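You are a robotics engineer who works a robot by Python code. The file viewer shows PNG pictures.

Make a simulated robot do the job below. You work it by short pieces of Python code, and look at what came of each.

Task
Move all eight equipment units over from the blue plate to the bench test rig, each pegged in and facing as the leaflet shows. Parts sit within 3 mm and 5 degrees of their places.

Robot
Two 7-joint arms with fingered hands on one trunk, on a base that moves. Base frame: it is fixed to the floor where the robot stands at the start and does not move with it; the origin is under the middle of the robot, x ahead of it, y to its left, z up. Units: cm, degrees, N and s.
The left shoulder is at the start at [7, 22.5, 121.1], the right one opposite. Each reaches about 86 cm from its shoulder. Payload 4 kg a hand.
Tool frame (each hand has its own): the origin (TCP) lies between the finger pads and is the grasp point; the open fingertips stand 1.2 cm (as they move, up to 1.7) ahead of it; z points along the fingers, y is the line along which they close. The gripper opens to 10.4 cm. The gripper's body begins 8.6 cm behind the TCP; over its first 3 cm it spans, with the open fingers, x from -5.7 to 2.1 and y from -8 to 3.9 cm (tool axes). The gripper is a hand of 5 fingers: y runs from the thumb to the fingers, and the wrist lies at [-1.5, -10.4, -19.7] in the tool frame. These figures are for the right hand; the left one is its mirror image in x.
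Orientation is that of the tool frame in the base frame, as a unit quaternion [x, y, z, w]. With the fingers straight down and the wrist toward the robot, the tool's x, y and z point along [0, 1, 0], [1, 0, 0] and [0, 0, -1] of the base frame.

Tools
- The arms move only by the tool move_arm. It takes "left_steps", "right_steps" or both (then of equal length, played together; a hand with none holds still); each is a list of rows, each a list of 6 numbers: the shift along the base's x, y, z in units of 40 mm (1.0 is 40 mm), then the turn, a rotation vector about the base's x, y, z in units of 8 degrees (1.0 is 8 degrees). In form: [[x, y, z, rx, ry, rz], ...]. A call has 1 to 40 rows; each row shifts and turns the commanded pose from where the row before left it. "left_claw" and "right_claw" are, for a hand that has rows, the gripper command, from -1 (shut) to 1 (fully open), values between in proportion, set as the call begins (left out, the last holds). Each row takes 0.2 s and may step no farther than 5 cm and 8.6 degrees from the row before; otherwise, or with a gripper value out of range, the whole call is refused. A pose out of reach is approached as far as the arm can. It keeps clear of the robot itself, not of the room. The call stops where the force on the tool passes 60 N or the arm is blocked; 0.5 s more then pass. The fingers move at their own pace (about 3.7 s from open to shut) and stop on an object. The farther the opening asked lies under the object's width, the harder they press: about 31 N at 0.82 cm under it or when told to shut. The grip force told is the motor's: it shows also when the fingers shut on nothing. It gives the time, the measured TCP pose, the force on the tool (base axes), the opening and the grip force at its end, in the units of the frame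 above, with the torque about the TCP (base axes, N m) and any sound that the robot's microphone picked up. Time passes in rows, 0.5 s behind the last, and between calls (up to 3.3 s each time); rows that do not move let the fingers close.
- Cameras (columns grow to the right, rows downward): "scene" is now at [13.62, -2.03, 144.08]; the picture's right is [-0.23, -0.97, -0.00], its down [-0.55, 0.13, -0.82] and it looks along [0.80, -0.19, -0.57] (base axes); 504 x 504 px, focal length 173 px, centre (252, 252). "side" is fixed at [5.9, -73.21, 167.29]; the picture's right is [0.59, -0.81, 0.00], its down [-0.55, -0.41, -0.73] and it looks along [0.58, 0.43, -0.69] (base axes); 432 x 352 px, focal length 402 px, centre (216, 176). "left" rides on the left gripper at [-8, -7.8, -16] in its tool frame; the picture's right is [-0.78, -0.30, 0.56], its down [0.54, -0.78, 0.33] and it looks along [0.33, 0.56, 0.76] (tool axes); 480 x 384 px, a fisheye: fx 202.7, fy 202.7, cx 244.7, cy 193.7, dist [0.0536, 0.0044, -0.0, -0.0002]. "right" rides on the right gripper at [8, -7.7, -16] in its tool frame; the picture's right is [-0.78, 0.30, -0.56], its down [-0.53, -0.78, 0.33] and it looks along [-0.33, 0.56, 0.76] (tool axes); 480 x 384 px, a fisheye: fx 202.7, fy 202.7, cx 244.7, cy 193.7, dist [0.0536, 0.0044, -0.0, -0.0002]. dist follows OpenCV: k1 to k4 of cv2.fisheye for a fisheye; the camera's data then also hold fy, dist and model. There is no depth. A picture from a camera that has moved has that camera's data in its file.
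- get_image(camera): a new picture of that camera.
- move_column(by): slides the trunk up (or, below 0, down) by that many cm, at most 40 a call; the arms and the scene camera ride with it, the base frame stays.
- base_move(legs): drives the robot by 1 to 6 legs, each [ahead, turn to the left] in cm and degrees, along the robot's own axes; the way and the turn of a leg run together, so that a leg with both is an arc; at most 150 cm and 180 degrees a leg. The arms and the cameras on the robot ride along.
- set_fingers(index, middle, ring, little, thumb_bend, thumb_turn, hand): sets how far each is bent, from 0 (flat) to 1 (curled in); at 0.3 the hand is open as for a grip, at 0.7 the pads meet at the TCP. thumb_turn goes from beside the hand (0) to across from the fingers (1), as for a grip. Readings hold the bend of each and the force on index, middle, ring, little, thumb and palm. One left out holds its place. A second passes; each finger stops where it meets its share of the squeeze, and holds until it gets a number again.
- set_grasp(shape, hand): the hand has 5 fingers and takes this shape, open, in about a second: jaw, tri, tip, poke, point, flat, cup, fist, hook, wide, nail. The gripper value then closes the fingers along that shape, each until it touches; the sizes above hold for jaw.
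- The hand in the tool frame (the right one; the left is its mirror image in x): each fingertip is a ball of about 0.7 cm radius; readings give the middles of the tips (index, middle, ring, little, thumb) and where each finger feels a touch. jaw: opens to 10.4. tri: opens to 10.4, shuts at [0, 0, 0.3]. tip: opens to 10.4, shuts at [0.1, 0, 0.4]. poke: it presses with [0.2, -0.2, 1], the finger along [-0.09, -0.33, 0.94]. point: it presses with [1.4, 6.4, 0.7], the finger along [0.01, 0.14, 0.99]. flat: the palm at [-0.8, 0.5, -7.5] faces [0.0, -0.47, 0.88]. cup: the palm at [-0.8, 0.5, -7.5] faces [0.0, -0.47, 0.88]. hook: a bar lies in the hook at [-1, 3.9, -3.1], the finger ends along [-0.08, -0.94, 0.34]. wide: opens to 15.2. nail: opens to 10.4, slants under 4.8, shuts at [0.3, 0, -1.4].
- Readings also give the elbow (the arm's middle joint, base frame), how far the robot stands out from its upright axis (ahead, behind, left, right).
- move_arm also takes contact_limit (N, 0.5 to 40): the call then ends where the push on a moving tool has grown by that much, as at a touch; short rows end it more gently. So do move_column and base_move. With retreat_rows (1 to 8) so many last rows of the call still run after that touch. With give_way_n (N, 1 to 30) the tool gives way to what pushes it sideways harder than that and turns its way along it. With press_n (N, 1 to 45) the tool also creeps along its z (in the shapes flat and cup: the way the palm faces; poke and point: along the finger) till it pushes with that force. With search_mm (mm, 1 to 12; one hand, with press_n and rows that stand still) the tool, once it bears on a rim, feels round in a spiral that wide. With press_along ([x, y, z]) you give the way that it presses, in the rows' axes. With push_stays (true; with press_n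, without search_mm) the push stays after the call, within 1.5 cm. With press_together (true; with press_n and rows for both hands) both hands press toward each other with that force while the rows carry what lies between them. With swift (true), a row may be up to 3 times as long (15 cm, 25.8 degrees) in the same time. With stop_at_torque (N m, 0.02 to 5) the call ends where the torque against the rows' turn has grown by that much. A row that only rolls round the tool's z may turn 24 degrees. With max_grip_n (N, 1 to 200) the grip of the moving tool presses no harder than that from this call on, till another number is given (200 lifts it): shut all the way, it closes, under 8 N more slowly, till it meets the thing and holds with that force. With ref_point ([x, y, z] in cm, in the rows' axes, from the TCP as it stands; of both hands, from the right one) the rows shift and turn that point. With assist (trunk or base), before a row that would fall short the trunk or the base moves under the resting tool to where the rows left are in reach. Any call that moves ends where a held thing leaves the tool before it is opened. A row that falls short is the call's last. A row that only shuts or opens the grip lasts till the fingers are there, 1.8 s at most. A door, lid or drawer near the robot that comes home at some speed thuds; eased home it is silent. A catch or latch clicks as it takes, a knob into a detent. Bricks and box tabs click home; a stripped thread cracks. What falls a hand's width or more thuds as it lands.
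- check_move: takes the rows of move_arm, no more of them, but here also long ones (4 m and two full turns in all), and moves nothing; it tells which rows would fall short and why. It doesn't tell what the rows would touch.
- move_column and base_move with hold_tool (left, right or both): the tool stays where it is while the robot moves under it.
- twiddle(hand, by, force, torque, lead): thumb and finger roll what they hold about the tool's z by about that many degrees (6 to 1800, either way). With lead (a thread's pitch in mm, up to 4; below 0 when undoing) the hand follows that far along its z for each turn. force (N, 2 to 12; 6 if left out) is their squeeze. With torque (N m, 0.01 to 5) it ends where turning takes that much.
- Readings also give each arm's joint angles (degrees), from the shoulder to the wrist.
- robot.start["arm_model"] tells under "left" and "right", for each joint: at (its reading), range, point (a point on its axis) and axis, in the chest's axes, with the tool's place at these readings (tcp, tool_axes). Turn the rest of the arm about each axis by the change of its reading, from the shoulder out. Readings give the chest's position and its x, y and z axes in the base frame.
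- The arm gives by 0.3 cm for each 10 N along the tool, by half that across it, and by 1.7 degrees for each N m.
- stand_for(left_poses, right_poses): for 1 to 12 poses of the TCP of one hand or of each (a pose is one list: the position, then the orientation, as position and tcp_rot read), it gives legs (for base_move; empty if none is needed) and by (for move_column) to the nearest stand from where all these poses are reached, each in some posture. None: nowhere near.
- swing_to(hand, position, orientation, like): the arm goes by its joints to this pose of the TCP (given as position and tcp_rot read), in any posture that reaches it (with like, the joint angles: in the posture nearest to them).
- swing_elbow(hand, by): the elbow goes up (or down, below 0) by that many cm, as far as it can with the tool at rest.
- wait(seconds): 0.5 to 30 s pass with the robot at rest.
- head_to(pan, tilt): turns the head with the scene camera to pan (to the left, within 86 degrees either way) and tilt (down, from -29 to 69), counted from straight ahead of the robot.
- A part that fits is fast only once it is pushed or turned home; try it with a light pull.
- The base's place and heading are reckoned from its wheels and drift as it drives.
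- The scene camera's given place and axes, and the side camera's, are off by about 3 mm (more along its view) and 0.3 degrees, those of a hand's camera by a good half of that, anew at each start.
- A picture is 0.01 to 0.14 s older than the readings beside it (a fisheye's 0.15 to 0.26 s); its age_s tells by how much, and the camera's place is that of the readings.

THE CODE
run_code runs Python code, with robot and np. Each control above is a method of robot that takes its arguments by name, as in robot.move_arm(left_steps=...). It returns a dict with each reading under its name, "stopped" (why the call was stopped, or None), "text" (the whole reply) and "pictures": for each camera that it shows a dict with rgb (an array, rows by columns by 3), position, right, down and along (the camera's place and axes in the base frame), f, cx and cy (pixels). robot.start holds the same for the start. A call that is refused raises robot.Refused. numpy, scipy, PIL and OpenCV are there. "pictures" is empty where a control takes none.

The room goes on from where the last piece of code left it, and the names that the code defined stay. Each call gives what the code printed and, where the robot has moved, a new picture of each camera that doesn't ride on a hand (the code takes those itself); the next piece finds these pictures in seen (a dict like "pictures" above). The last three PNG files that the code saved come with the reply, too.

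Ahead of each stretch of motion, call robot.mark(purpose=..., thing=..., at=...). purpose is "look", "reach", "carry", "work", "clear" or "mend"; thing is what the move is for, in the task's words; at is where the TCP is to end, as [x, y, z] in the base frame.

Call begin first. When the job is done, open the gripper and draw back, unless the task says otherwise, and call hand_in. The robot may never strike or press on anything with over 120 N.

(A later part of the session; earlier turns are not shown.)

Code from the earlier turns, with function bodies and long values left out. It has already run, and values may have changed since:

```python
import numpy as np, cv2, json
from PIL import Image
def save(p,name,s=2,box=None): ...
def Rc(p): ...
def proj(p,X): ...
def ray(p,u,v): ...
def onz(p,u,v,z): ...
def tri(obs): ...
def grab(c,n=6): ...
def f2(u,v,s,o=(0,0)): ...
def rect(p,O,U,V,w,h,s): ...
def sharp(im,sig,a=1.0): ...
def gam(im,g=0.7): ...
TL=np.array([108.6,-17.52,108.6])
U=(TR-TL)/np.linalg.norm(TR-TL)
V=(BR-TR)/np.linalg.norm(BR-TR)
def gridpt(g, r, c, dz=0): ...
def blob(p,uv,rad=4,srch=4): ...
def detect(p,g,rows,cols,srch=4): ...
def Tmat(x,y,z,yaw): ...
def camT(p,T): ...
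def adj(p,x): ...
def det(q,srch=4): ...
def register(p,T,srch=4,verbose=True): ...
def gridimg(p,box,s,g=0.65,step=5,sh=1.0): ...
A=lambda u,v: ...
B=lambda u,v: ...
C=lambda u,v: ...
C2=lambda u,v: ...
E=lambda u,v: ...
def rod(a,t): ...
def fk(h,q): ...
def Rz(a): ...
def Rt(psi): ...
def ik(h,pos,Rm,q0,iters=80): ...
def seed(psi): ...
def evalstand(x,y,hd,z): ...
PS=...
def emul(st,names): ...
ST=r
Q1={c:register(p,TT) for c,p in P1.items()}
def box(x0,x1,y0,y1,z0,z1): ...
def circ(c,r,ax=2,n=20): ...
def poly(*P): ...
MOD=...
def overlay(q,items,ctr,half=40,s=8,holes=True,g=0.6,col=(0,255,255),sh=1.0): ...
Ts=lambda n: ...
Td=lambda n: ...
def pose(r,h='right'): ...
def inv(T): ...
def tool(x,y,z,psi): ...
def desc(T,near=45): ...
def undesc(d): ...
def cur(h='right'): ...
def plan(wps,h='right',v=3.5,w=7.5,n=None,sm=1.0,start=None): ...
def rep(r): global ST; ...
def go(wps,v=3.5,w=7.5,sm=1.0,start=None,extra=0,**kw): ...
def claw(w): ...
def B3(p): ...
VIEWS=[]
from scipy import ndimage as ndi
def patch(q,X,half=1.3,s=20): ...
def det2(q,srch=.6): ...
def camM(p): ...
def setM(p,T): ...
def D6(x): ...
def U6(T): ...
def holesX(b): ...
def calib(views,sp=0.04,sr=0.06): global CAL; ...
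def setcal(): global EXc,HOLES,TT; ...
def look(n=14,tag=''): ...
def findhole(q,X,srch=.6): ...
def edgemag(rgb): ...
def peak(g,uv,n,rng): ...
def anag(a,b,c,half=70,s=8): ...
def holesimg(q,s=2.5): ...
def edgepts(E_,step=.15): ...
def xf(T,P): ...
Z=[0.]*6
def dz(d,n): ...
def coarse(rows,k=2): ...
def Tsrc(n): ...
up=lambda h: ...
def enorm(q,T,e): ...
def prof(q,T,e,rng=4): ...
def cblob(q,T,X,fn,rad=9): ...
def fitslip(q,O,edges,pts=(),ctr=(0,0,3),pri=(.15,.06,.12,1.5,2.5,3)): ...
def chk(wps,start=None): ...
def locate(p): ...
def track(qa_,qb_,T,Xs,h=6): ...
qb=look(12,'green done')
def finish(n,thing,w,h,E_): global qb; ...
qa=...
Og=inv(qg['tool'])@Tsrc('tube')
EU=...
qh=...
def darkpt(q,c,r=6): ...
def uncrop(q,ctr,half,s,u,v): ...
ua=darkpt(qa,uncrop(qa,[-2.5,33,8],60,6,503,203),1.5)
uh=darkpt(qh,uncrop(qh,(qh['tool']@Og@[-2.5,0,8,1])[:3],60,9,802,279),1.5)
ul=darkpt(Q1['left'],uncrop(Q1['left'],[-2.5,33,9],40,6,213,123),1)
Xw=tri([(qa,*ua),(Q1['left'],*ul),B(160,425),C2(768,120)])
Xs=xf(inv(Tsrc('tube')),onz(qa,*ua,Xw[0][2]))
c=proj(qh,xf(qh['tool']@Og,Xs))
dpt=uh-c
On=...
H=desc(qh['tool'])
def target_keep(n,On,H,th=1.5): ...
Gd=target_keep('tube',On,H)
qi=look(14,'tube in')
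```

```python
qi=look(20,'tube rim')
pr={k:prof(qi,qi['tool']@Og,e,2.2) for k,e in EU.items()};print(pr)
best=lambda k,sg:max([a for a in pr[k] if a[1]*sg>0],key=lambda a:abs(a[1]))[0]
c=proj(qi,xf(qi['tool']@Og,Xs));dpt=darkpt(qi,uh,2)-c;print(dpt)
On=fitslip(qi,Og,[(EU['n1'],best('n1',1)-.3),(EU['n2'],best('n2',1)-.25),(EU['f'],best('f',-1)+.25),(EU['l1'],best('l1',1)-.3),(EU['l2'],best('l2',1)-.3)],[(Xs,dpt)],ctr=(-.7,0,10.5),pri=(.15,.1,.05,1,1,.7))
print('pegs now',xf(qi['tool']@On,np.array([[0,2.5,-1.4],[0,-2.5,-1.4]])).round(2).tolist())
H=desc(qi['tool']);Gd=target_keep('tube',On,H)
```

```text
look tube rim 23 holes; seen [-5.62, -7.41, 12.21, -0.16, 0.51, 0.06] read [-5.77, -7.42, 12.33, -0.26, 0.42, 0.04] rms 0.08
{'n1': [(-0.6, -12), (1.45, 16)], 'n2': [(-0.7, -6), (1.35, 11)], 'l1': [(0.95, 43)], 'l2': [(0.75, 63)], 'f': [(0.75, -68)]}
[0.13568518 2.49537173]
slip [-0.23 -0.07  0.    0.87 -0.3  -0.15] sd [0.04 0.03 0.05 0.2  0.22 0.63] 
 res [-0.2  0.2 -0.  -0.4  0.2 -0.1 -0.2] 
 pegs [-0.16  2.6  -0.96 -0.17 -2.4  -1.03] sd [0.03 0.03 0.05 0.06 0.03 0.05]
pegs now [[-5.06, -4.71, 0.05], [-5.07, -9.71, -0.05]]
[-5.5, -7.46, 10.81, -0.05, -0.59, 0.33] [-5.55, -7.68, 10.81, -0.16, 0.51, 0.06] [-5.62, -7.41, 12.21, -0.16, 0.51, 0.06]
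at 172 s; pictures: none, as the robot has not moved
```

```python
def tubefit(q):
    global On
    pr={k:prof(q,q['tool']@Og,e,2.4) for k,e in EU.items()};print(pr)
    best=lambda k,sg:max([a for a in pr[k] if a[1]*sg>0],key=lambda a:abs(a[1]))[0]
    c=proj(q,xf(q['tool']@Og,Xs));dpt=darkpt(q,uh,2)-c
    On=fitslip(q,Og,[(EU['n1'],best('n1',1)-.3),(EU['n2'],best('n2',1)-.25),(EU['f'],best('f',-1)+.25),(EU['l1'],best('l1',1)-.3),(EU['l2'],best('l2',1)-.3)],[(Xs,dpt)],ctr=(-.7,0,10.5),pri=(.15,.1,.05,1,1,.7))
    print('pegs now',xf(q['tool']@On,np.array([[0,2.5,-1.4],[0,-2.5,-1.4]])).round(2).tolist())
go([H+[.02,-.08,.2,0,0,0],H+[.05,-.24,.2,0,0,0]],v=.22,sm=0,start=H,extra=1)
qi=look(20,'tube shifted');tubefit(qi)
```

```text
t 172.5 stop: None | pose [-5.65, -7.85, 12.47, -0.25, 0.41, 0.0] F [-0.2  0.2 -2. ] M [0.   0.   0.01] w 3.94 g 12.5 [6.0, 5.6, 0.0, 0.0, 12.1, 0.0]
   tips [[0.88, 2.52, 0.41], [-0.9, 2.64, 0.42], [-2.48, -0.52, -6.55], [-3.69, -0.55, -7.17], [-0.04, -2.86, 0.33]] q [39.6, 80.0, -76.7, 116.8, 21.0, -53.1, 89.5]
   {'right_touch': [[0.87, 2.08, 0.44], [-0.91, 2.09, 0.38], None, None, [0.0, -2.43, 0.21]], "right joints allow a turn about the tool's z of": [110.0, -30.0]}
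look tube shifted 23 holes; seen [-5.66, -7.56, 12.27, -0.18, 0.49, 0.09] read [-5.58, -7.78, 12.3, -0.23, 0.4, -0.04] rms 0.08
{'n1': [(-1.2, -16), (0.9, 22)], 'n2': [(-1.2, -9), (0.9, 15)], 'l1': [(0.95, 44)], 'l2': [(0.75, 61)], 'f': [(0.3, -70)]}
slip [-0.24 -0.06 -0.    0.82 -0.73 -0.2 ] sd [0.04 0.03 0.05 0.2  0.22 0.64] 
 res [ 0.1  0.1 -0.1 -0.3  0.2 -0.1 -0.3] 
 pegs [-0.08  2.6  -0.96 -0.1  -2.4  -1.03] sd [0.03 0.03 0.05 0.06 0.03 0.05]
pegs now [[-5.03, -4.87, 0.11], [-5.04, -9.87, 0.02]]
at 173 s; pictures: scene, side
```

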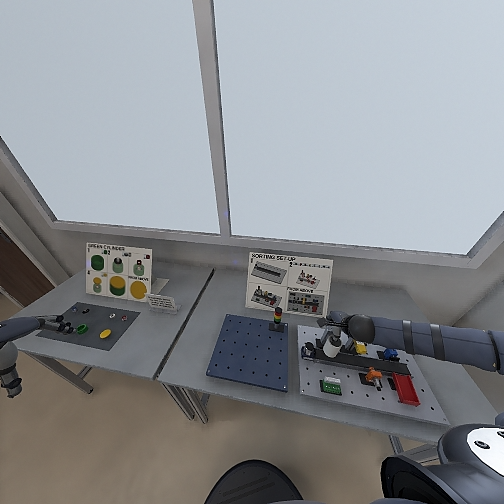

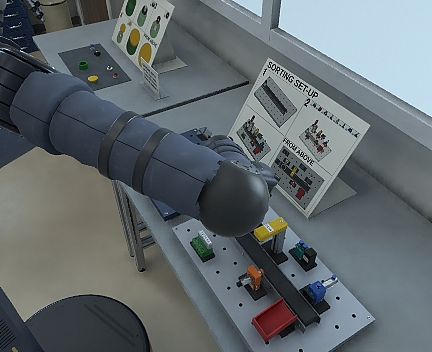

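```python
rep(robot.move_arm(right_steps=dz(-2.1,7),contact_limit=5))
qi=look(14,'tube in')
Image.fromarray(overlay(qi,[(MOD['tube'],Td('tube'))],xf(Td('tube'),np.array([-2.5,0,8])),60,9)).save('b.png')
for k,e in EU.items(): print(k,prof(qi,Td('tube'),e))
tubefit(qi)
```

```text
t 174.6 stop: stopped in row 7 (right hand): the force on the tool changed by as much as was asked; the commanded pose now lies on the row's line, as far along as the tool got | pose [-5.5, -7.65, 10.83, -0.25, 0.51, -0.06] F [-0.1  0.6 -1. ] M [ 0.01 -0.02  0.02] w 3.99 g 12.3 [6.3, 6.1, 0.0, 0.0, 12.4, 0.0]
   tips [[0.93, 2.6, 0.38], [-0.9, 2.64, 0.42], [-2.48, -0.52, -6.55], [-3.69, -0.55, -7.17], [-0.01, -2.91, 0.17]] q [38.1, 78.5, -77.0, 114.9, 18.9, -52.2, 90.9]
   {'right_touch': [[0.89, 2.07, 0.35], [-0.95, 2.11, 0.33], None, None, [-0.06, -2.41, 0.18]], "right joints allow a turn about the tool's z of": [120.0, -30.0], 'stopped in row 7 (right hand)': "the force on the tool changed by as much as was asked; the commanded pose now lies on the row's line, as far along as the tool got"}
look tube in 22 holes; seen [-5.64, -7.63, 10.81, -0.16, 0.5, -0.03] read [-5.59, -7.65, 10.84, -0.13, 0.47, -0.11] rms 0.1
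n1 [(-1.7, -15), (0.7, 16), (1.95, 16)]
n2 [(-1.6, -10), (2.3, 21)]
l1 [(0.05, 52)]
l2 [(-0.1, 61)]
f [(-0.15, -68)]
{'n1': [(-1.05, -15), (1.3, 16)], 'n2': [(-0.95, -9), (1.65, 10)], 'l1': [(0.35, 52)], 'l2': [(0.2, 62)], 'f': [(0.45, -68)]}
slip [-0.22 -0.04  0.    0.26 -0.32 -0.42] sd [0.04 0.03 0.05 0.19 0.24 0.7 ] 
 res [ 0.2 -1.2  1.  -0.1  0.1  0.  -0.2] 
 pegs [-0.14  2.51 -0.98 -0.18 -2.49 -1.01] sd [0.03 0.03 0.05 0.07 0.03 0.05]
pegs now [[-5.05, -5.03, -1.38], [-5.08, -10.03, -1.42]]
at 175 s; pictures: scene, side, b.png
```

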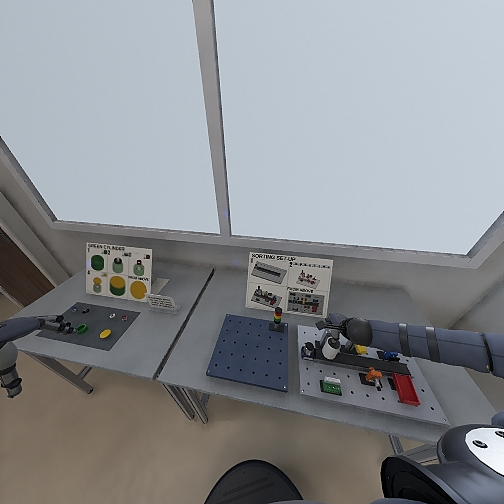

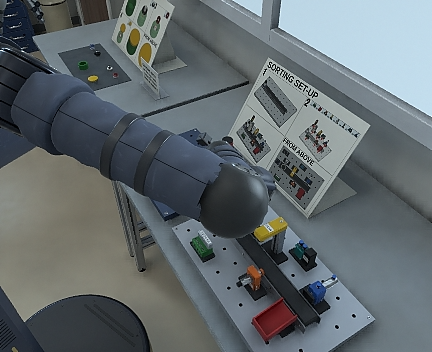

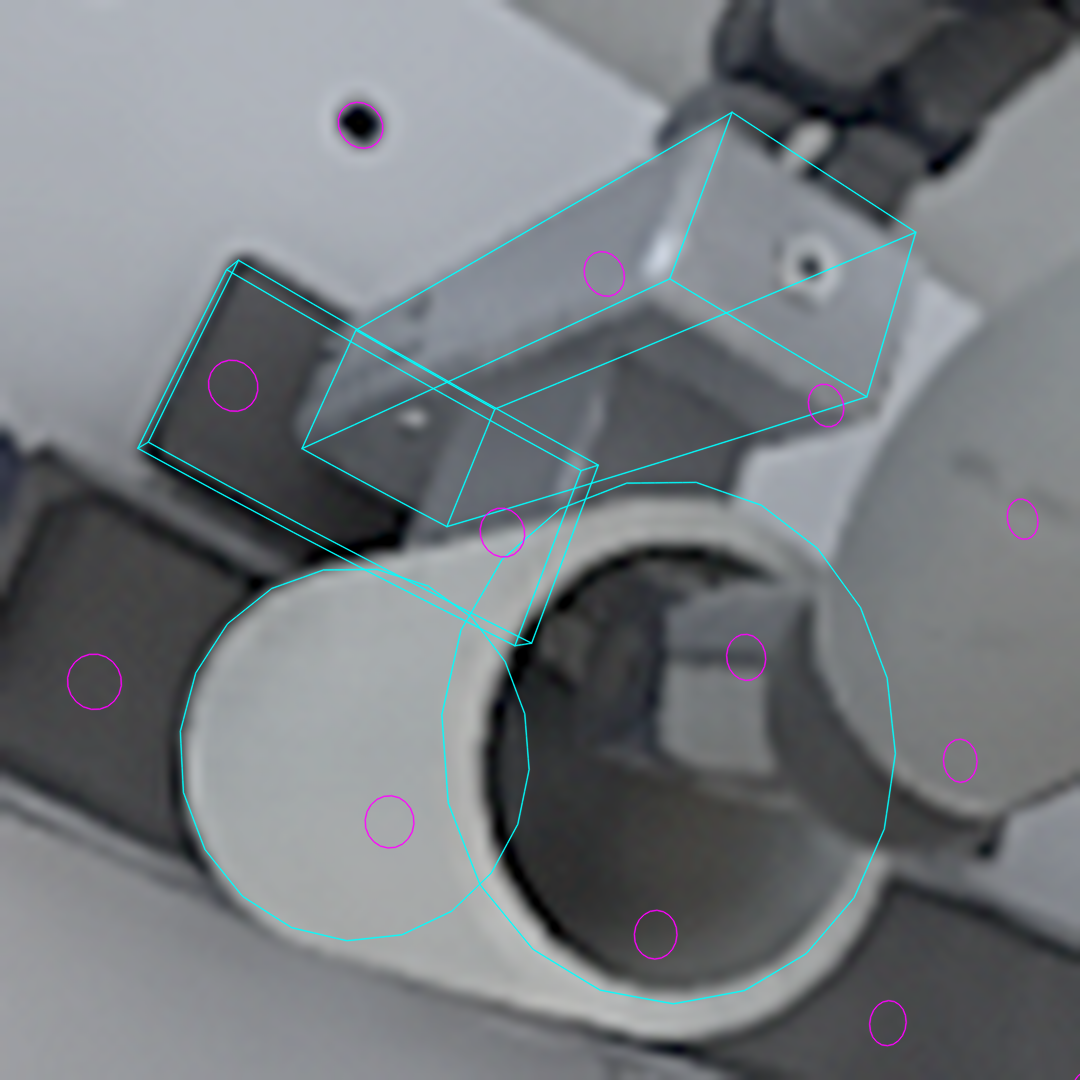

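```python
finish('tube','white magazine tube unit',5.8,4.8,EU)
Hb=desc(qb['tool'])
wp=[[-5,-5,17.5,0],[-.2,12,18,0],[0.05,13,16.3,0]]
r2=plan(wp,v=[2.5,4,1.5],w=8,start=Hb)+[Z]*2
t=robot.check_move(right_steps=r2)['text'];print(len(r2),t[:200])
t2=chk(wp+[[0,13,11,0],[0,13,16,0],[0,-2.5,16,0],[0,-2.5,10,0]],Hb);print(t2)
if t.startswith('every') and t2.startswith('every') and ST['stopped'] is None and cur()[2]>14.8:
    robot.mark(purpose='reach',thing='signal tower unit',at=B3([0,13,11.3]))
    rep(robot.move_arm(right_steps=r2,right_claw=claw(4.8)))
    qa=look(14,'tower above')
    al=[(MOD['tower'],Tsrc('tower'))]
    Image.fromarray(np.hstack([overlay(qa,a_,[0,13,8],60,6) for a_ in([],al)])).save('b.png')
    Image.fromarray(np.hstack([gam(sharp(rect(VIEWS[-1][0],TL+U*1+V*15,U,V,20,14,40),5,1.2)),gam(sharp(rect(VIEWS[-2][0],TL+U*20+V*15,U,V,20,14,40),5,1.2))])).save('c.png')
```

```text
t 175.1 stop: None | pose [-5.5, -7.69, 10.79, -0.25, 0.64, -0.29] F [1.2 1.7 4.1] M [-0.01  0.04  0.02] w 3.99 g 12.1 [6.3, 6.4, 0.0, 0.1, 12.5, 0.0]
   tips [[0.93, 2.6, 0.38], [-0.9, 2.64, 0.42], [-2.48, -0.52, -6.55], [-3.69, -0.55, -7.17], [-0.01, -2.91, 0.17]] q [37.9, 78.5, -77.0, 114.7, 18.7, -52.0, 91.0]
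   {'right_touch': [[0.92, 2.04, 0.36], [-0.91, 2.09, 0.36], None, None, [0.05, -2.45, 0.14]], "right joints allow a turn about the tool's z of": [120.0, -30.0]}
t 178.9 stop: None | pose [-5.62, -7.88, 15.42, -0.25, 0.6, -0.13] F [-0.5  0.6 -0.3] M [-0.03 -0.04 -0.02] w 5.72 g 0.2 [0.0, 0.0, 0.1, 0.1, 0.0, 0.1]
   tips [[0.87, 3.65, 0.47], [-0.86, 3.59, 0.43], [-2.47, -0.76, -5.5], [-3.78, -0.79, -6.23], [0.04, -3.73, 0.27]] q [40.8, 82.9, -74.0, 120.2, 25.4, -55.0, 86.6]
   {"right joints allow a turn about the tool's z of": [110.0, -30.0]}
look tube done 25 holes; seen [-5.71, -7.79, 15.11, -0.19, 0.49, -0.07] read [-5.68, -7.81, 15.24, -0.12, 0.48, -0.12] rms 0.09
n1 [(-1.45, -10), (0.7, 16), (3.9, -4)]
n2 [(-1.4, -8), (2.3, 16)]
l1 [(-0.05, 53)]
l2 [(-0.0, 66)]
f [(-0.0, -70)]
14 every row is in reach
right fingertips at the last pose, as now bent (base frame): [[83.7, -24.4, 100.1], [83.0, -25.9, 100.1], [78.4, -25.8, 106.0], [77.8, -26.8, 106.7], [76.6, -22.3, 100.2]]
every row is in reach
t 181.8 stop: None | pose [0.2, 12.96, 16.55, -0.25, -0.09, -0.35] F [-0.2 -0.2  0.4] M [-0.03  0.03 -0.02] w 4.63 g 0.0 [0.0, 0.1, 0.0, 0.1, 0.1, 0.0]
   tips [[0.84, 3.13, 0.32], [-0.87, 3.11, 0.37], [-2.47, -0.76, -5.5], [-3.68, -0.8, -6.18], [-0.02, -3.14, 0.3]] q [53.6, 45.4, -72.0, 102.3, 27.1, -79.4, 81.5]
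   {'left_mean force': [-0.05, 0.01, 0.36], 'right_mean force': [0.58, -0.3, 0.33], "right joints allow a turn about the tool's z of": [110.0, -210.0]}
look tower above 33 holes; seen [0.1, 13.05, 16.43, -0.2, -0.14, -0.17] read [0.24, 13.0, 16.4, -0.21, -0.13, -0.08] rms 0.09
at 182 s; pictures: scene, side, a.png, b.png, c.png
```

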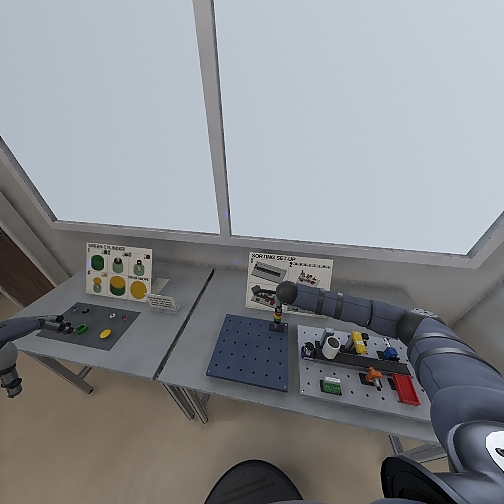

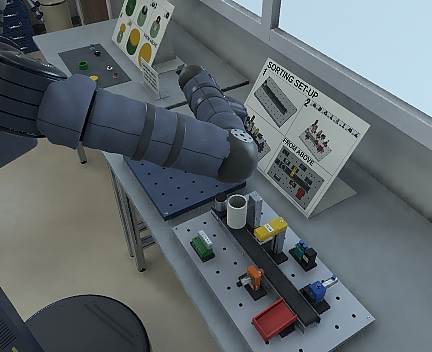

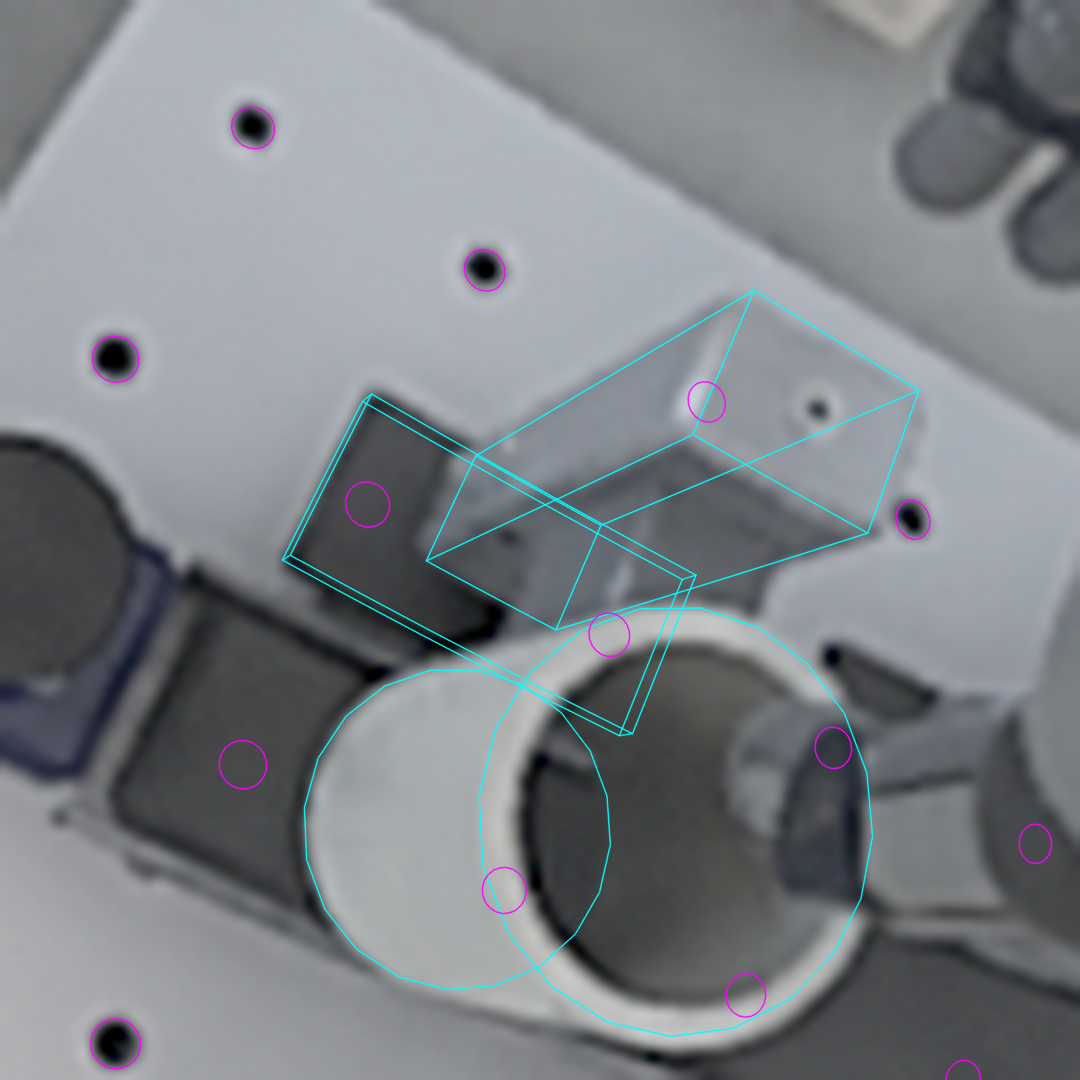

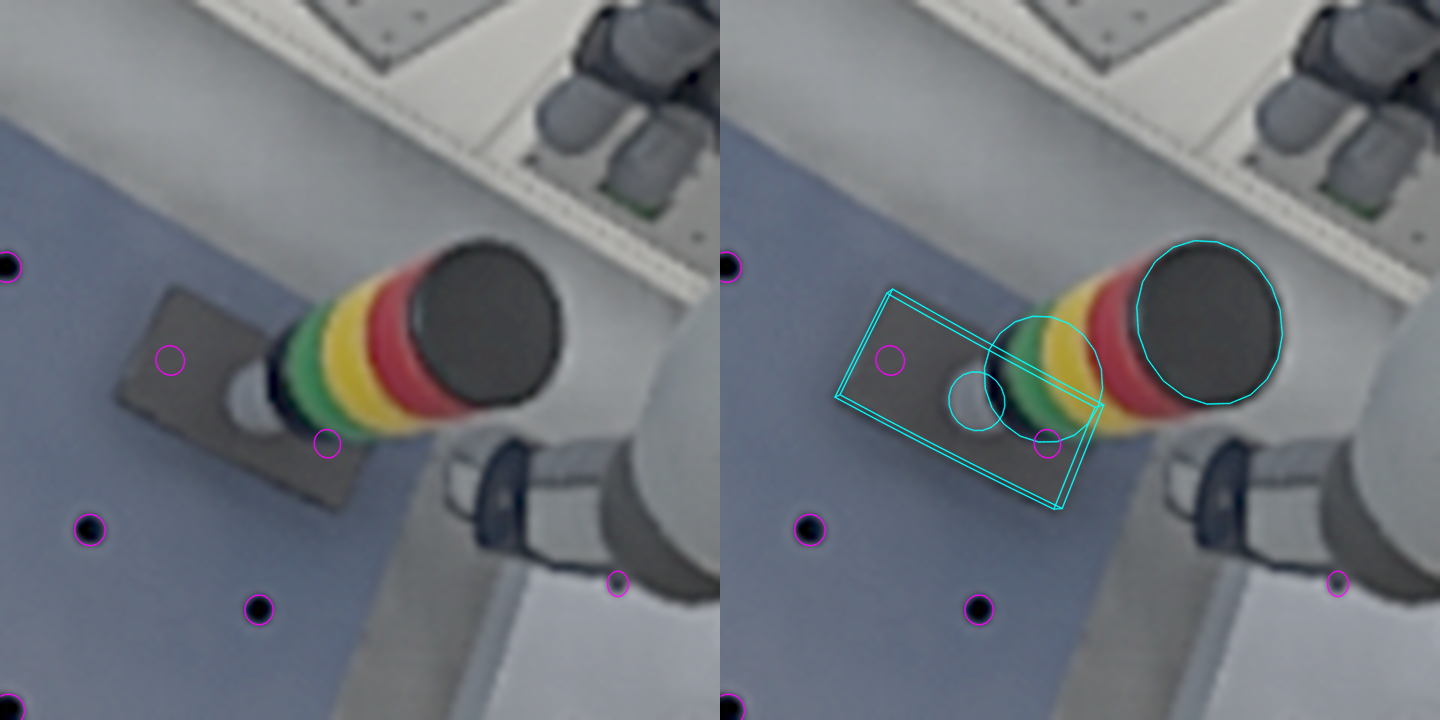

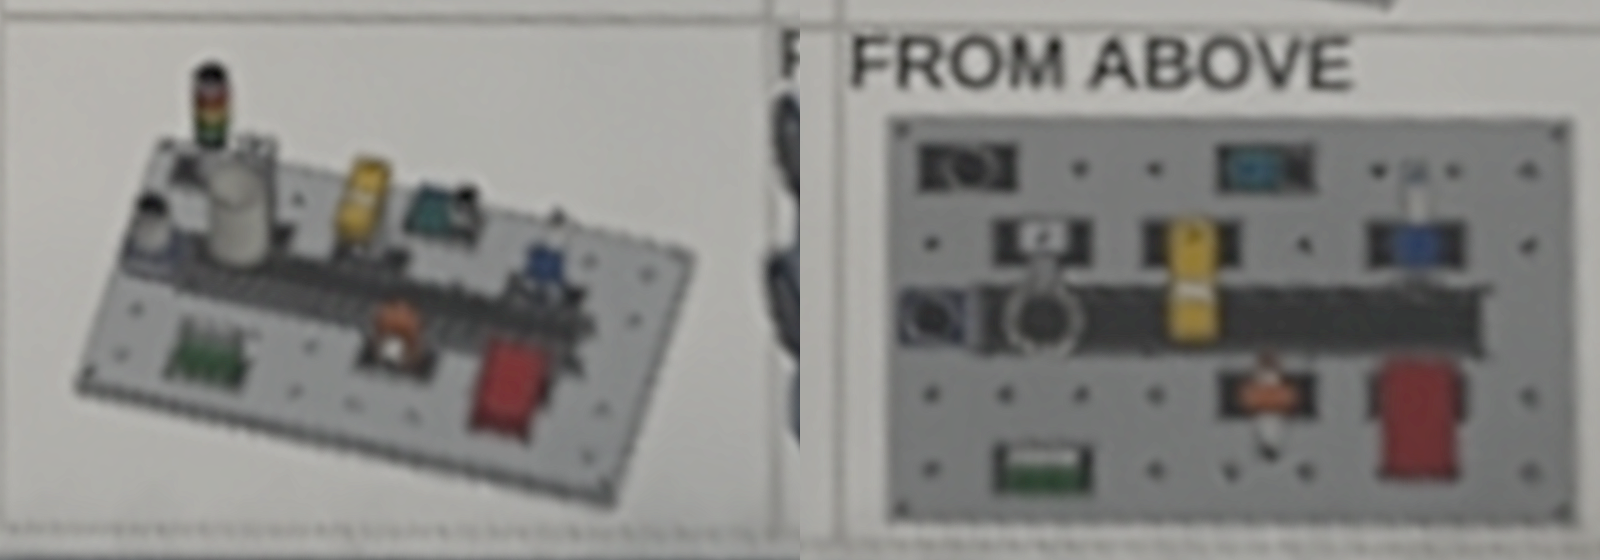

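```python
H=desc(qa['tool']);Gn=np.array([0.04,13.0,11.5,H[3],H[4],H[5]])
rep(robot.move_arm(right_steps=plan([Gn+up(3.5),Gn],v=1.3,sm=.6,start=H)))
if ST['stopped'] is None:
    rep(robot.move_arm(right_steps=[Z],right_claw=-1,max_grip_n=11))
qg=look(16,'tower grip')
Image.fromarray(np.hstack([overlay(qg,a_,[0,13,8],60,6) for a_ in([],al[:1])])).save('b.png')
EW={'n1':([-1.7,1.2,0],[-1.7,3.0,0]),'n2':([-1.7,-.9,0],[-1.7,.9,0]),'n3':([-1.7,-2.8,0],[-1.7,-1.2,0]),'l1':([-1.3,3.42,0],[-.1,3.42,0]),'l2':([.1,3.42,0],[1.3,3.42,0]),'f':([1.7,1.2,.8],[1.7,3.0,.8])}
for k,e in EW.items(): print(k,prof(qa,Tsrc('tower'),e),prof(qg,Tsrc('tower'),e))
```

```text
t 183.4 stop: None | pose [0.24, 12.93, 11.63, -0.25, -0.09, -0.35] F [0.3 0.2 0. ] M [0.04 0.01 0.01] w 4.63 g 0.1 [0.0, 0.1, 0.0, 0.0, 0.0, 0.1]
   tips [[0.84, 3.13, 0.32], [-0.87, 3.11, 0.37], [-2.47, -0.76, -5.5], [-3.68, -0.8, -6.18], [-0.02, -3.14, 0.3]] q [50.3, 43.6, -74.7, 97.3, 23.0, -73.9, 84.0]
   {"right joints allow a turn about the tool's z of": [130.0, -60.0]}
t 185.1 stop: None | pose [0.11, 12.91, 11.51, -0.25, -0.09, -0.35] F [1.1 0.5 0.4] M [-0.03 -0.02  0.  ] w 2.42 g 8.5 [4.9, 2.6, 0.0, 0.1, 8.0, 0.1]
   tips [[0.85, 1.76, 0.37], [-0.89, 1.92, 0.39], [-2.55, -0.74, -5.98], [-3.65, -0.74, -6.61], [-0.05, -2.25, 0.37]] q [50.3, 43.5, -74.7, 97.2, 22.9, -73.8, 84.0]
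   {'left_mean force': [0.2, 0.04, -0.15], 'right_mean force': [0.09, -0.03, 0.39], 'right_touch': [[0.76, 1.47, 0.43], [-0.63, 1.42, 0.34], None, None, [-0.06, -1.57, 0.24]], "right joints allow a turn about the tool's z of": [130.0, -60.0]}
look tower grip 30 holes; seen [0.07, 13.02, 11.54, -0.2, -0.13, -0.15] read [0.16, 12.92, 11.58, -0.19, -0.13, -0.09] rms 0.1
n1 [(-1.3, -5), (0.75, 12)] [(-0.85, -7), (1.1, 12)]
n2 [(0.65, 8)] [(-1.55, -5), (0.55, 11)]
n3 [(-1.45, -5), (0.7, 12)] [(-1.9, -7), (0.25, 13)]
l1 [(-1.25, 5), (0.9, 9)] [(-2.4, 2), (0.55, 9)]
l2 [(0.4, 14)] [(0.55, 9)]
f [(-0.45, -15)] [(-0.1, -12)]
at 185 s; pictures: scene, side, b.png
```

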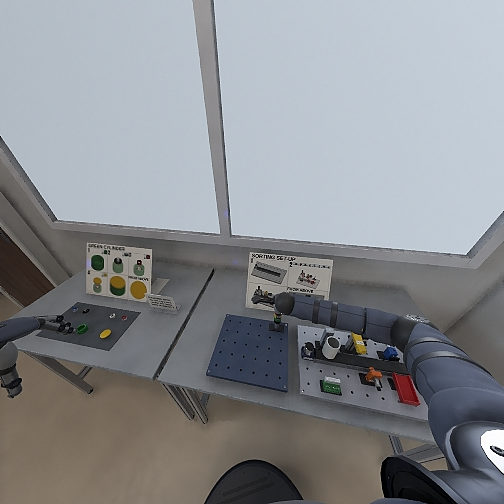

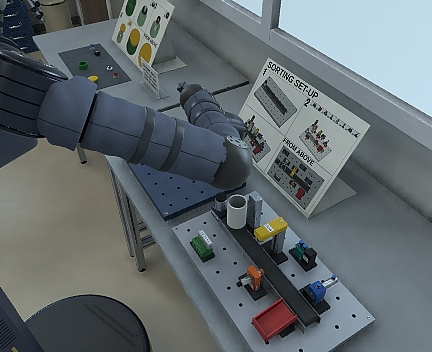

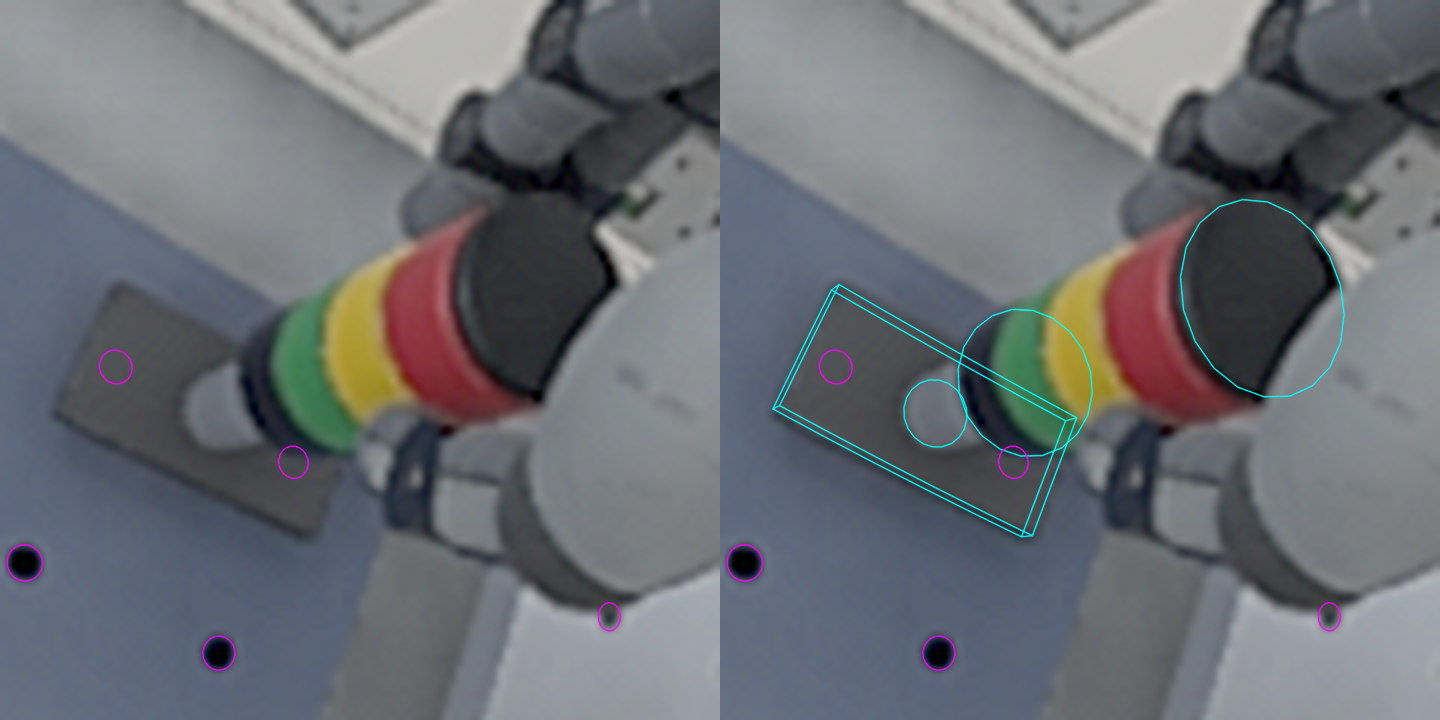

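```python
G=desc(qg['tool']);PS['tower']=(0,0,11.5);Og=inv(qg['tool'])@Tsrc('tower');Gd=desc(Td('tower')@inv(Og));print(Gd.round(2))
robot.mark(purpose='carry',thing='signal tower unit',at=B3(Gd))
rows=[Z]+plan([G+up(1.8),G+up(3.6),Gd+up(3.8),Gd+up(2.2)],v=[.7,1.4,2.4,.9],sm=.8,start=G)+[Z]*2
t=robot.check_move(right_steps=rows)['text'];print(len(rows),t[:200])
if t.startswith('every'):
    rep(robot.move_arm(right_steps=rows,max_grip_n=12))
    qh=look(20,'tower hover')
    EW['t1']=([-1.4,.75,12.9],[-.75,1.4,12.9]);EW['s1']=([1.1,1.1,8],[1.1,1.1,10])
    for k,e in EW.items(): print(k,prof(qa,Tsrc('tower'),e),*[prof(qq,qq['tool']@Og,e,6) for qq in(qg,qh)])
    Image.fromarray(anag(qg,qh,proj(qg,[0,13,8]),60,9)).save('a.png')
    Image.fromarray(overlay(qh,[(MOD['tower'],qh['tool']@Og)],(qh['tool']@Og@[0,0,8,1])[:3],60,9)).save('b.png')
```

```text
[ 0.04 -2.49 11.56 -0.25 -0.13 -0.15]
20 every row is in reach
right fingertips at the last pose, as now bent (base frame): [[75.9, -37.9, 97.4], [75.2, -39.6, 97.4], [72.2, -40.1, 103.8], [71.8, -41.1, 104.4], [71.8, -37.2, 97.5]]
t 189.3 stop: None | pose [0.12, -2.5, 13.77, -0.25, -0.09, -0.35] F [ 0.5  0.6 -1.7] M [-0.01 -0.   -0.04] w 2.26 g 12.2 [7.2, 5.0, 0.0, 0.0, 11.6, 0.0]
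   tips [[0.85, 1.76, 0.37], [-0.93, 1.89, 0.36], [-2.49, -0.42, -6.64], [-3.79, -0.55, -7.14], [0.05, -2.12, 0.33]] q [45.0, 68.8, -71.6, 107.9, 28.7, -59.9, 79.5]
   {'left_mean force': [0.19, 0.33, -0.05], 'right_mean force': [0.11, -0.41, -1.33], 'right_touch': [[0.71, 1.36, 0.4], [-0.7, 1.38, 0.26], None, None, [-0.18, -1.65, 0.34]], "right joints allow a turn about the tool's z of": [120.0, -40.0]}
look tower hover 21 holes; seen [0.05, -2.51, 13.75, -0.22, -0.07, -0.11] read [0.09, -2.48, 13.68, -0.28, 0.04, -0.04] rms 0.07
n1 [(-1.3, -5), (0.75, 12)] [(-0.85, -7), (1.1, 12)] [(0.55, 39)]
n2 [(0.65, 8)] [(-1.55, -5), (0.55, 11)] [(0.25, 32)]
n3 [(-1.45, -5), (0.7, 12)] [(-1.9, -7), (0.25, 13)] [(-0.1, 43)]
l1 [(-1.25, 5), (0.9, 9)] [(-2.4, 2), (0.55, 9), (4.5, 3)] [(-1.2, 33)]
l2 [(0.4, 14)] [(0.55, 9), (3.4, 3)] [(-1.75, 54)]
f [(-0.45, -15)] [(-0.1, -12)] [(-4.5, 26), (0.15, -63)]
t1 [(-1.2, 30)] [(-2.2, 34)] [(-1.7, 30)]
s1 [(-1.75, 20), (0.55, -23)] [(0.05, -22)] [(-1.7, 17), (-0.15, -20)]
at 189 s; pictures: scene, side, a.png, b.png
```

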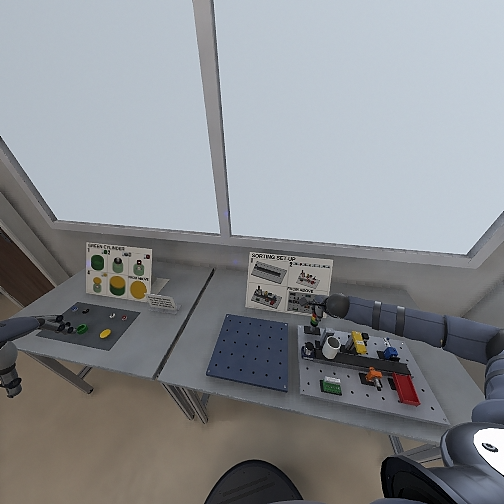

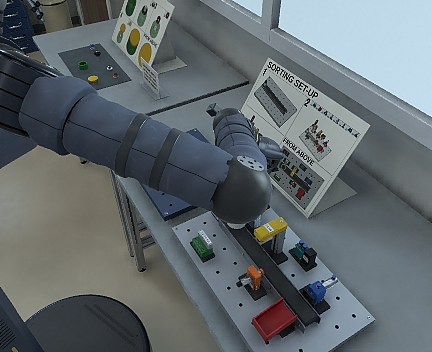

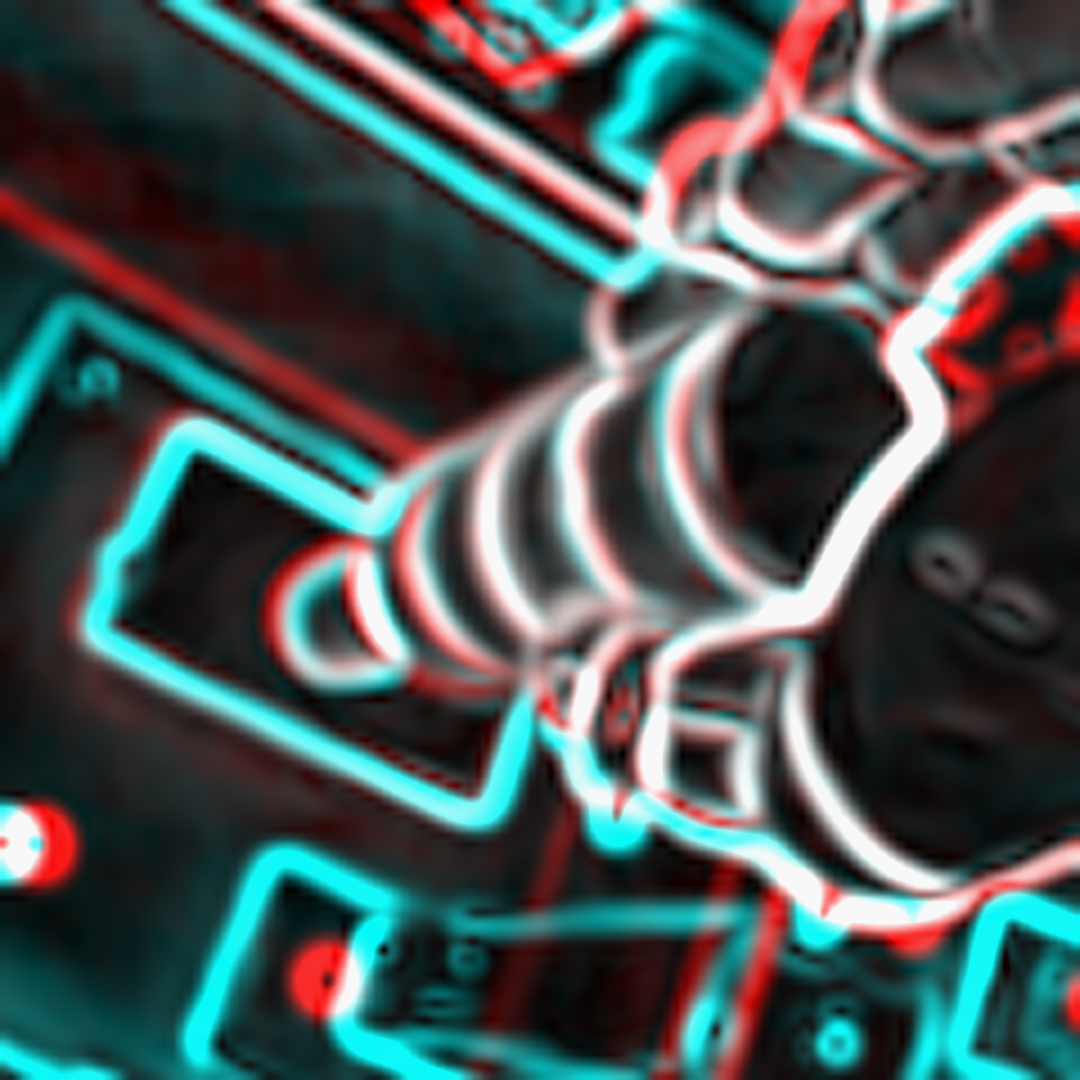

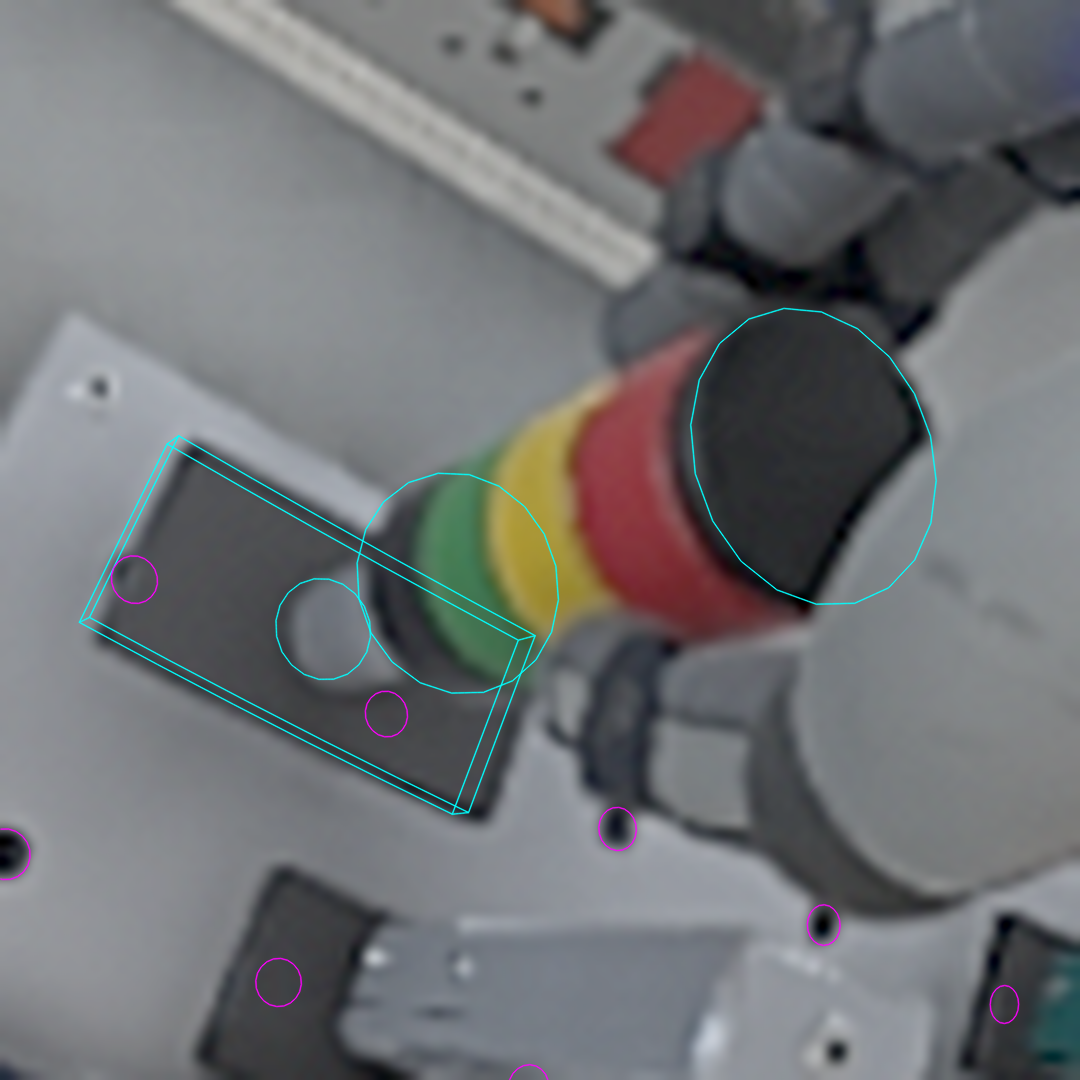

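```python
EW['r']=([-1.3,-3.42,.8],[0,-3.42,.8])
def towerfit(q):
    global On
    pr={k:prof(q,q['tool']@Og,e,4) for k,e in EW.items()};print(pr)
    best=lambda k,sg:max([a for a in pr[k] if a[1]*sg>0],key=lambda a:abs(a[1]))[0]
    On=fitslip(q,Og,[(EW[k],best(k,1)-.25) for k in('n1','n2','n3','l2')]+[(EW['f'],best('f',-1)+.25),(EW['r'],best('r',-1)+.25),(EW['t1'],best('t1',1)+1.4,.4),(EW['s1'],best('s1',-1)-.6,.5)],ctr=(0,0,11),pri=(.1,.1,.04,2,2,3))
    pg=xf(q['tool']@On,np.array([[0,2.5,-1.4],[0,-2.5,-1.4]]));print('pegs now',pg.round(2).tolist());return pg
towerfit(qh);H=desc(qh['tool']);Gd=target_keep('tower',On,H,2.5)
go([Gd+up(1.65)],v=.35,w=.7,sm=0,start=H,extra=2)
qi=look(20,'tower near');pg=towerfit(qi)
```

```text
{'n1': [(0.55, 39)], 'n2': [(0.25, 32)], 'n3': [(-0.1, 43)], 'l1': [(-1.2, 33)], 'l2': [(-1.75, 54)], 'f': [(0.15, -63)], 't1': [(-1.7, 30)], 's1': [(-1.7, 17), (-0.15, -20)], 'r': [(-1.9, -53)]}
slip [ 0.02 -0.07 -0.01 -1.04  0.09  0.93] sd [0.05 0.05 0.04 0.29 0.27 0.61] 
 res [ 0.  -0.   0.3  0.9 -0.3 -0.9  0.1  0.1] 
 pegs [-0.04  2.21 -1.05  0.04 -2.79 -0.96] sd [0.03 0.04 0.04 0.04 0.04 0.04]
pegs now [[-0.05, -0.3, 0.75], [0.04, -5.3, 0.83]]
[0.02, -2.43, 11.56, -1.19, 0.9, -0.25] [0.05, -2.22, 11.56, -1.19, -0.07, -0.11] [0.05, -2.51, 13.75, -0.22, -0.07, -0.11]
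t 190.2 stop: None | pose [0.14, -2.13, 13.11, -0.91, 0.0, 0.0] F [-0.1  0.2 -0.6] M [0.01 0.03 0.  ] w 2.26 g 12.0 [7.2, 5.0, 0.0, 0.1, 11.6, 0.1]
   tips [[0.85, 1.76, 0.37], [-0.93, 1.89, 0.36], [-2.49, -0.42, -6.64], [-3.79, -0.55, -7.14], [0.05, -2.12, 0.33]] q [44.6, 67.7, -71.7, 107.3, 27.9, -60.6, 80.7]
   {'left_mean force': [0.28, -0.2, -0.42], 'right_mean force': [0.2, -0.16, -1.39], 'right_touch': [[0.63, 1.38, 0.39], [-0.77, 1.42, 0.33], None, None, [-0.13, -1.6, 0.28]], "right joints allow a turn about the tool's z of": [120.0, -40.0]}
look tower near 20 holes; seen [0.0, -2.11, 13.21, -0.96, -0.03, -0.06] read [0.09, -2.16, 13.28, -1.04, -0.04, -0.14] rms 0.1
{'n1': [(0.6, 39)], 'n2': [(0.25, 31)], 'n3': [(-0.05, 38)], 'l1': [(-1.65, 36)], 'l2': [(-1.6, 54)], 'f': [(0.15, -63)], 't1': [(-1.8, 32)], 's1': [(-0.15, -19)], 'r': [(-1.6, -52)]}
slip [ 0.02 -0.08 -0.01 -0.84  0.11  0.92] sd [0.05 0.05 0.04 0.3  0.27 0.61] 
 res [-0.1  0.1  0.3  1.2 -0.2 -1.2  0.1  0.1] 
 pegs [-0.05  2.24 -1.04  0.03 -2.75 -0.97] sd [0.03 0.04 0.04 0.04 0.04 0.04]
pegs now [[-0.08, 0.14, 0.21], [-0.06, -4.86, 0.28]]
at 190 s; pictures: scene, side
```

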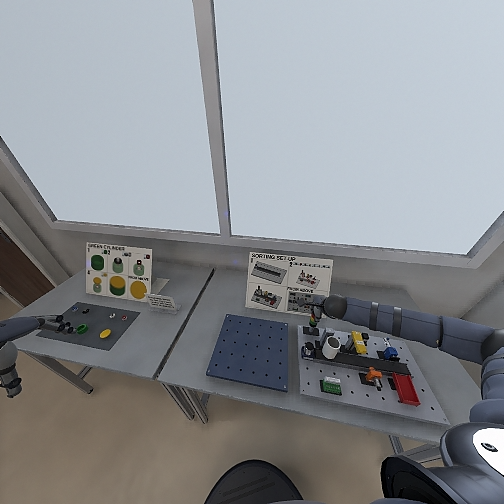

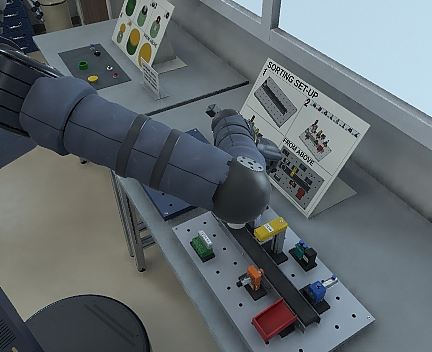

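```python
H=desc(qi['tool']);Gd=H+[.05,-.1,11.56-H[2],0,0,0]
rows=plan([H+[.05,-.1,-.12,0,0,0]],v=.3,sm=0,start=H)+dz(-1.9,6)
rep(robot.move_arm(right_steps=rows,contact_limit=4))
qi=look(16,'tower in');pg=towerfit(qi)
Image.fromarray(overlay(qi,[(MOD['tower'],Td('tower'))],[0,-2.5,8],60,9)).save('b.png')
```

```text
t 192.3 stop: stopped in row 7 (right hand): the force on the tool changed by as much as was asked; the commanded pose now lies on the row's line, as far along as the tool got | pose [0.22, -2.42, 11.54, -1.07, 0.03, -0.16] F [ 0.4 -0.4 -0.1] M [-0.01 -0.    0.01] w 2.27 g 12.2 [7.4, 5.2, 0.0, 0.0, 11.8, 0.0]
   tips [[0.85, 1.76, 0.37], [-0.93, 1.89, 0.36], [-2.49, -0.42, -6.64], [-3.79, -0.55, -7.14], [0.05, -2.12, 0.33]] q [43.0, 66.6, -71.9, 105.4, 26.1, -59.0, 81.5]
   {'right_touch': [[0.64, 1.44, 0.49], [-0.7, 1.5, 0.29], None, None, [-0.07, -1.58, 0.24]], "right joints allow a turn about the tool's z of": [120.0, -40.0], 'stopped in row 7 (right hand)': "the force on the tool changed by as much as was asked; the commanded pose now lies on the row's line, as far along as the tool got"}
look tower in 17 holes; seen [0.1, -2.29, 11.57, -0.99, -0.03, -0.04] read [0.11, -2.26, 11.6, -0.98, -0.01, -0.03] rms 0.08
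{'n1': [(0.7, 45)], 'n2': [(0.3, 40)], 'n3': [(-0.1, 45)], 'l1': [(-1.05, 41)], 'l2': [(-0.9, 54)], 'f': [(0.2, -63)], 't1': [(-2.35, 30), (-0.35, -9)], 's1': [(-0.35, -20)], 'r': [(-1.15, -51)]}
slip [ 0.01 -0.12 -0.   -0.19  0.13  1.37] sd [0.05 0.05 0.04 0.29 0.28 0.61] 
 res [-0.1  0.   0.3  0.8 -0.1 -0.8  0.2  0.3] 
 pegs [-0.07  2.34 -1.01  0.05 -2.66 -0.99] sd [0.03 0.04 0.04 0.04 0.04 0.04]
pegs now [[-0.0, 0.07, -1.39], [0.05, -4.93, -1.38]]
at 192 s; pictures: scene, side, b.png
```

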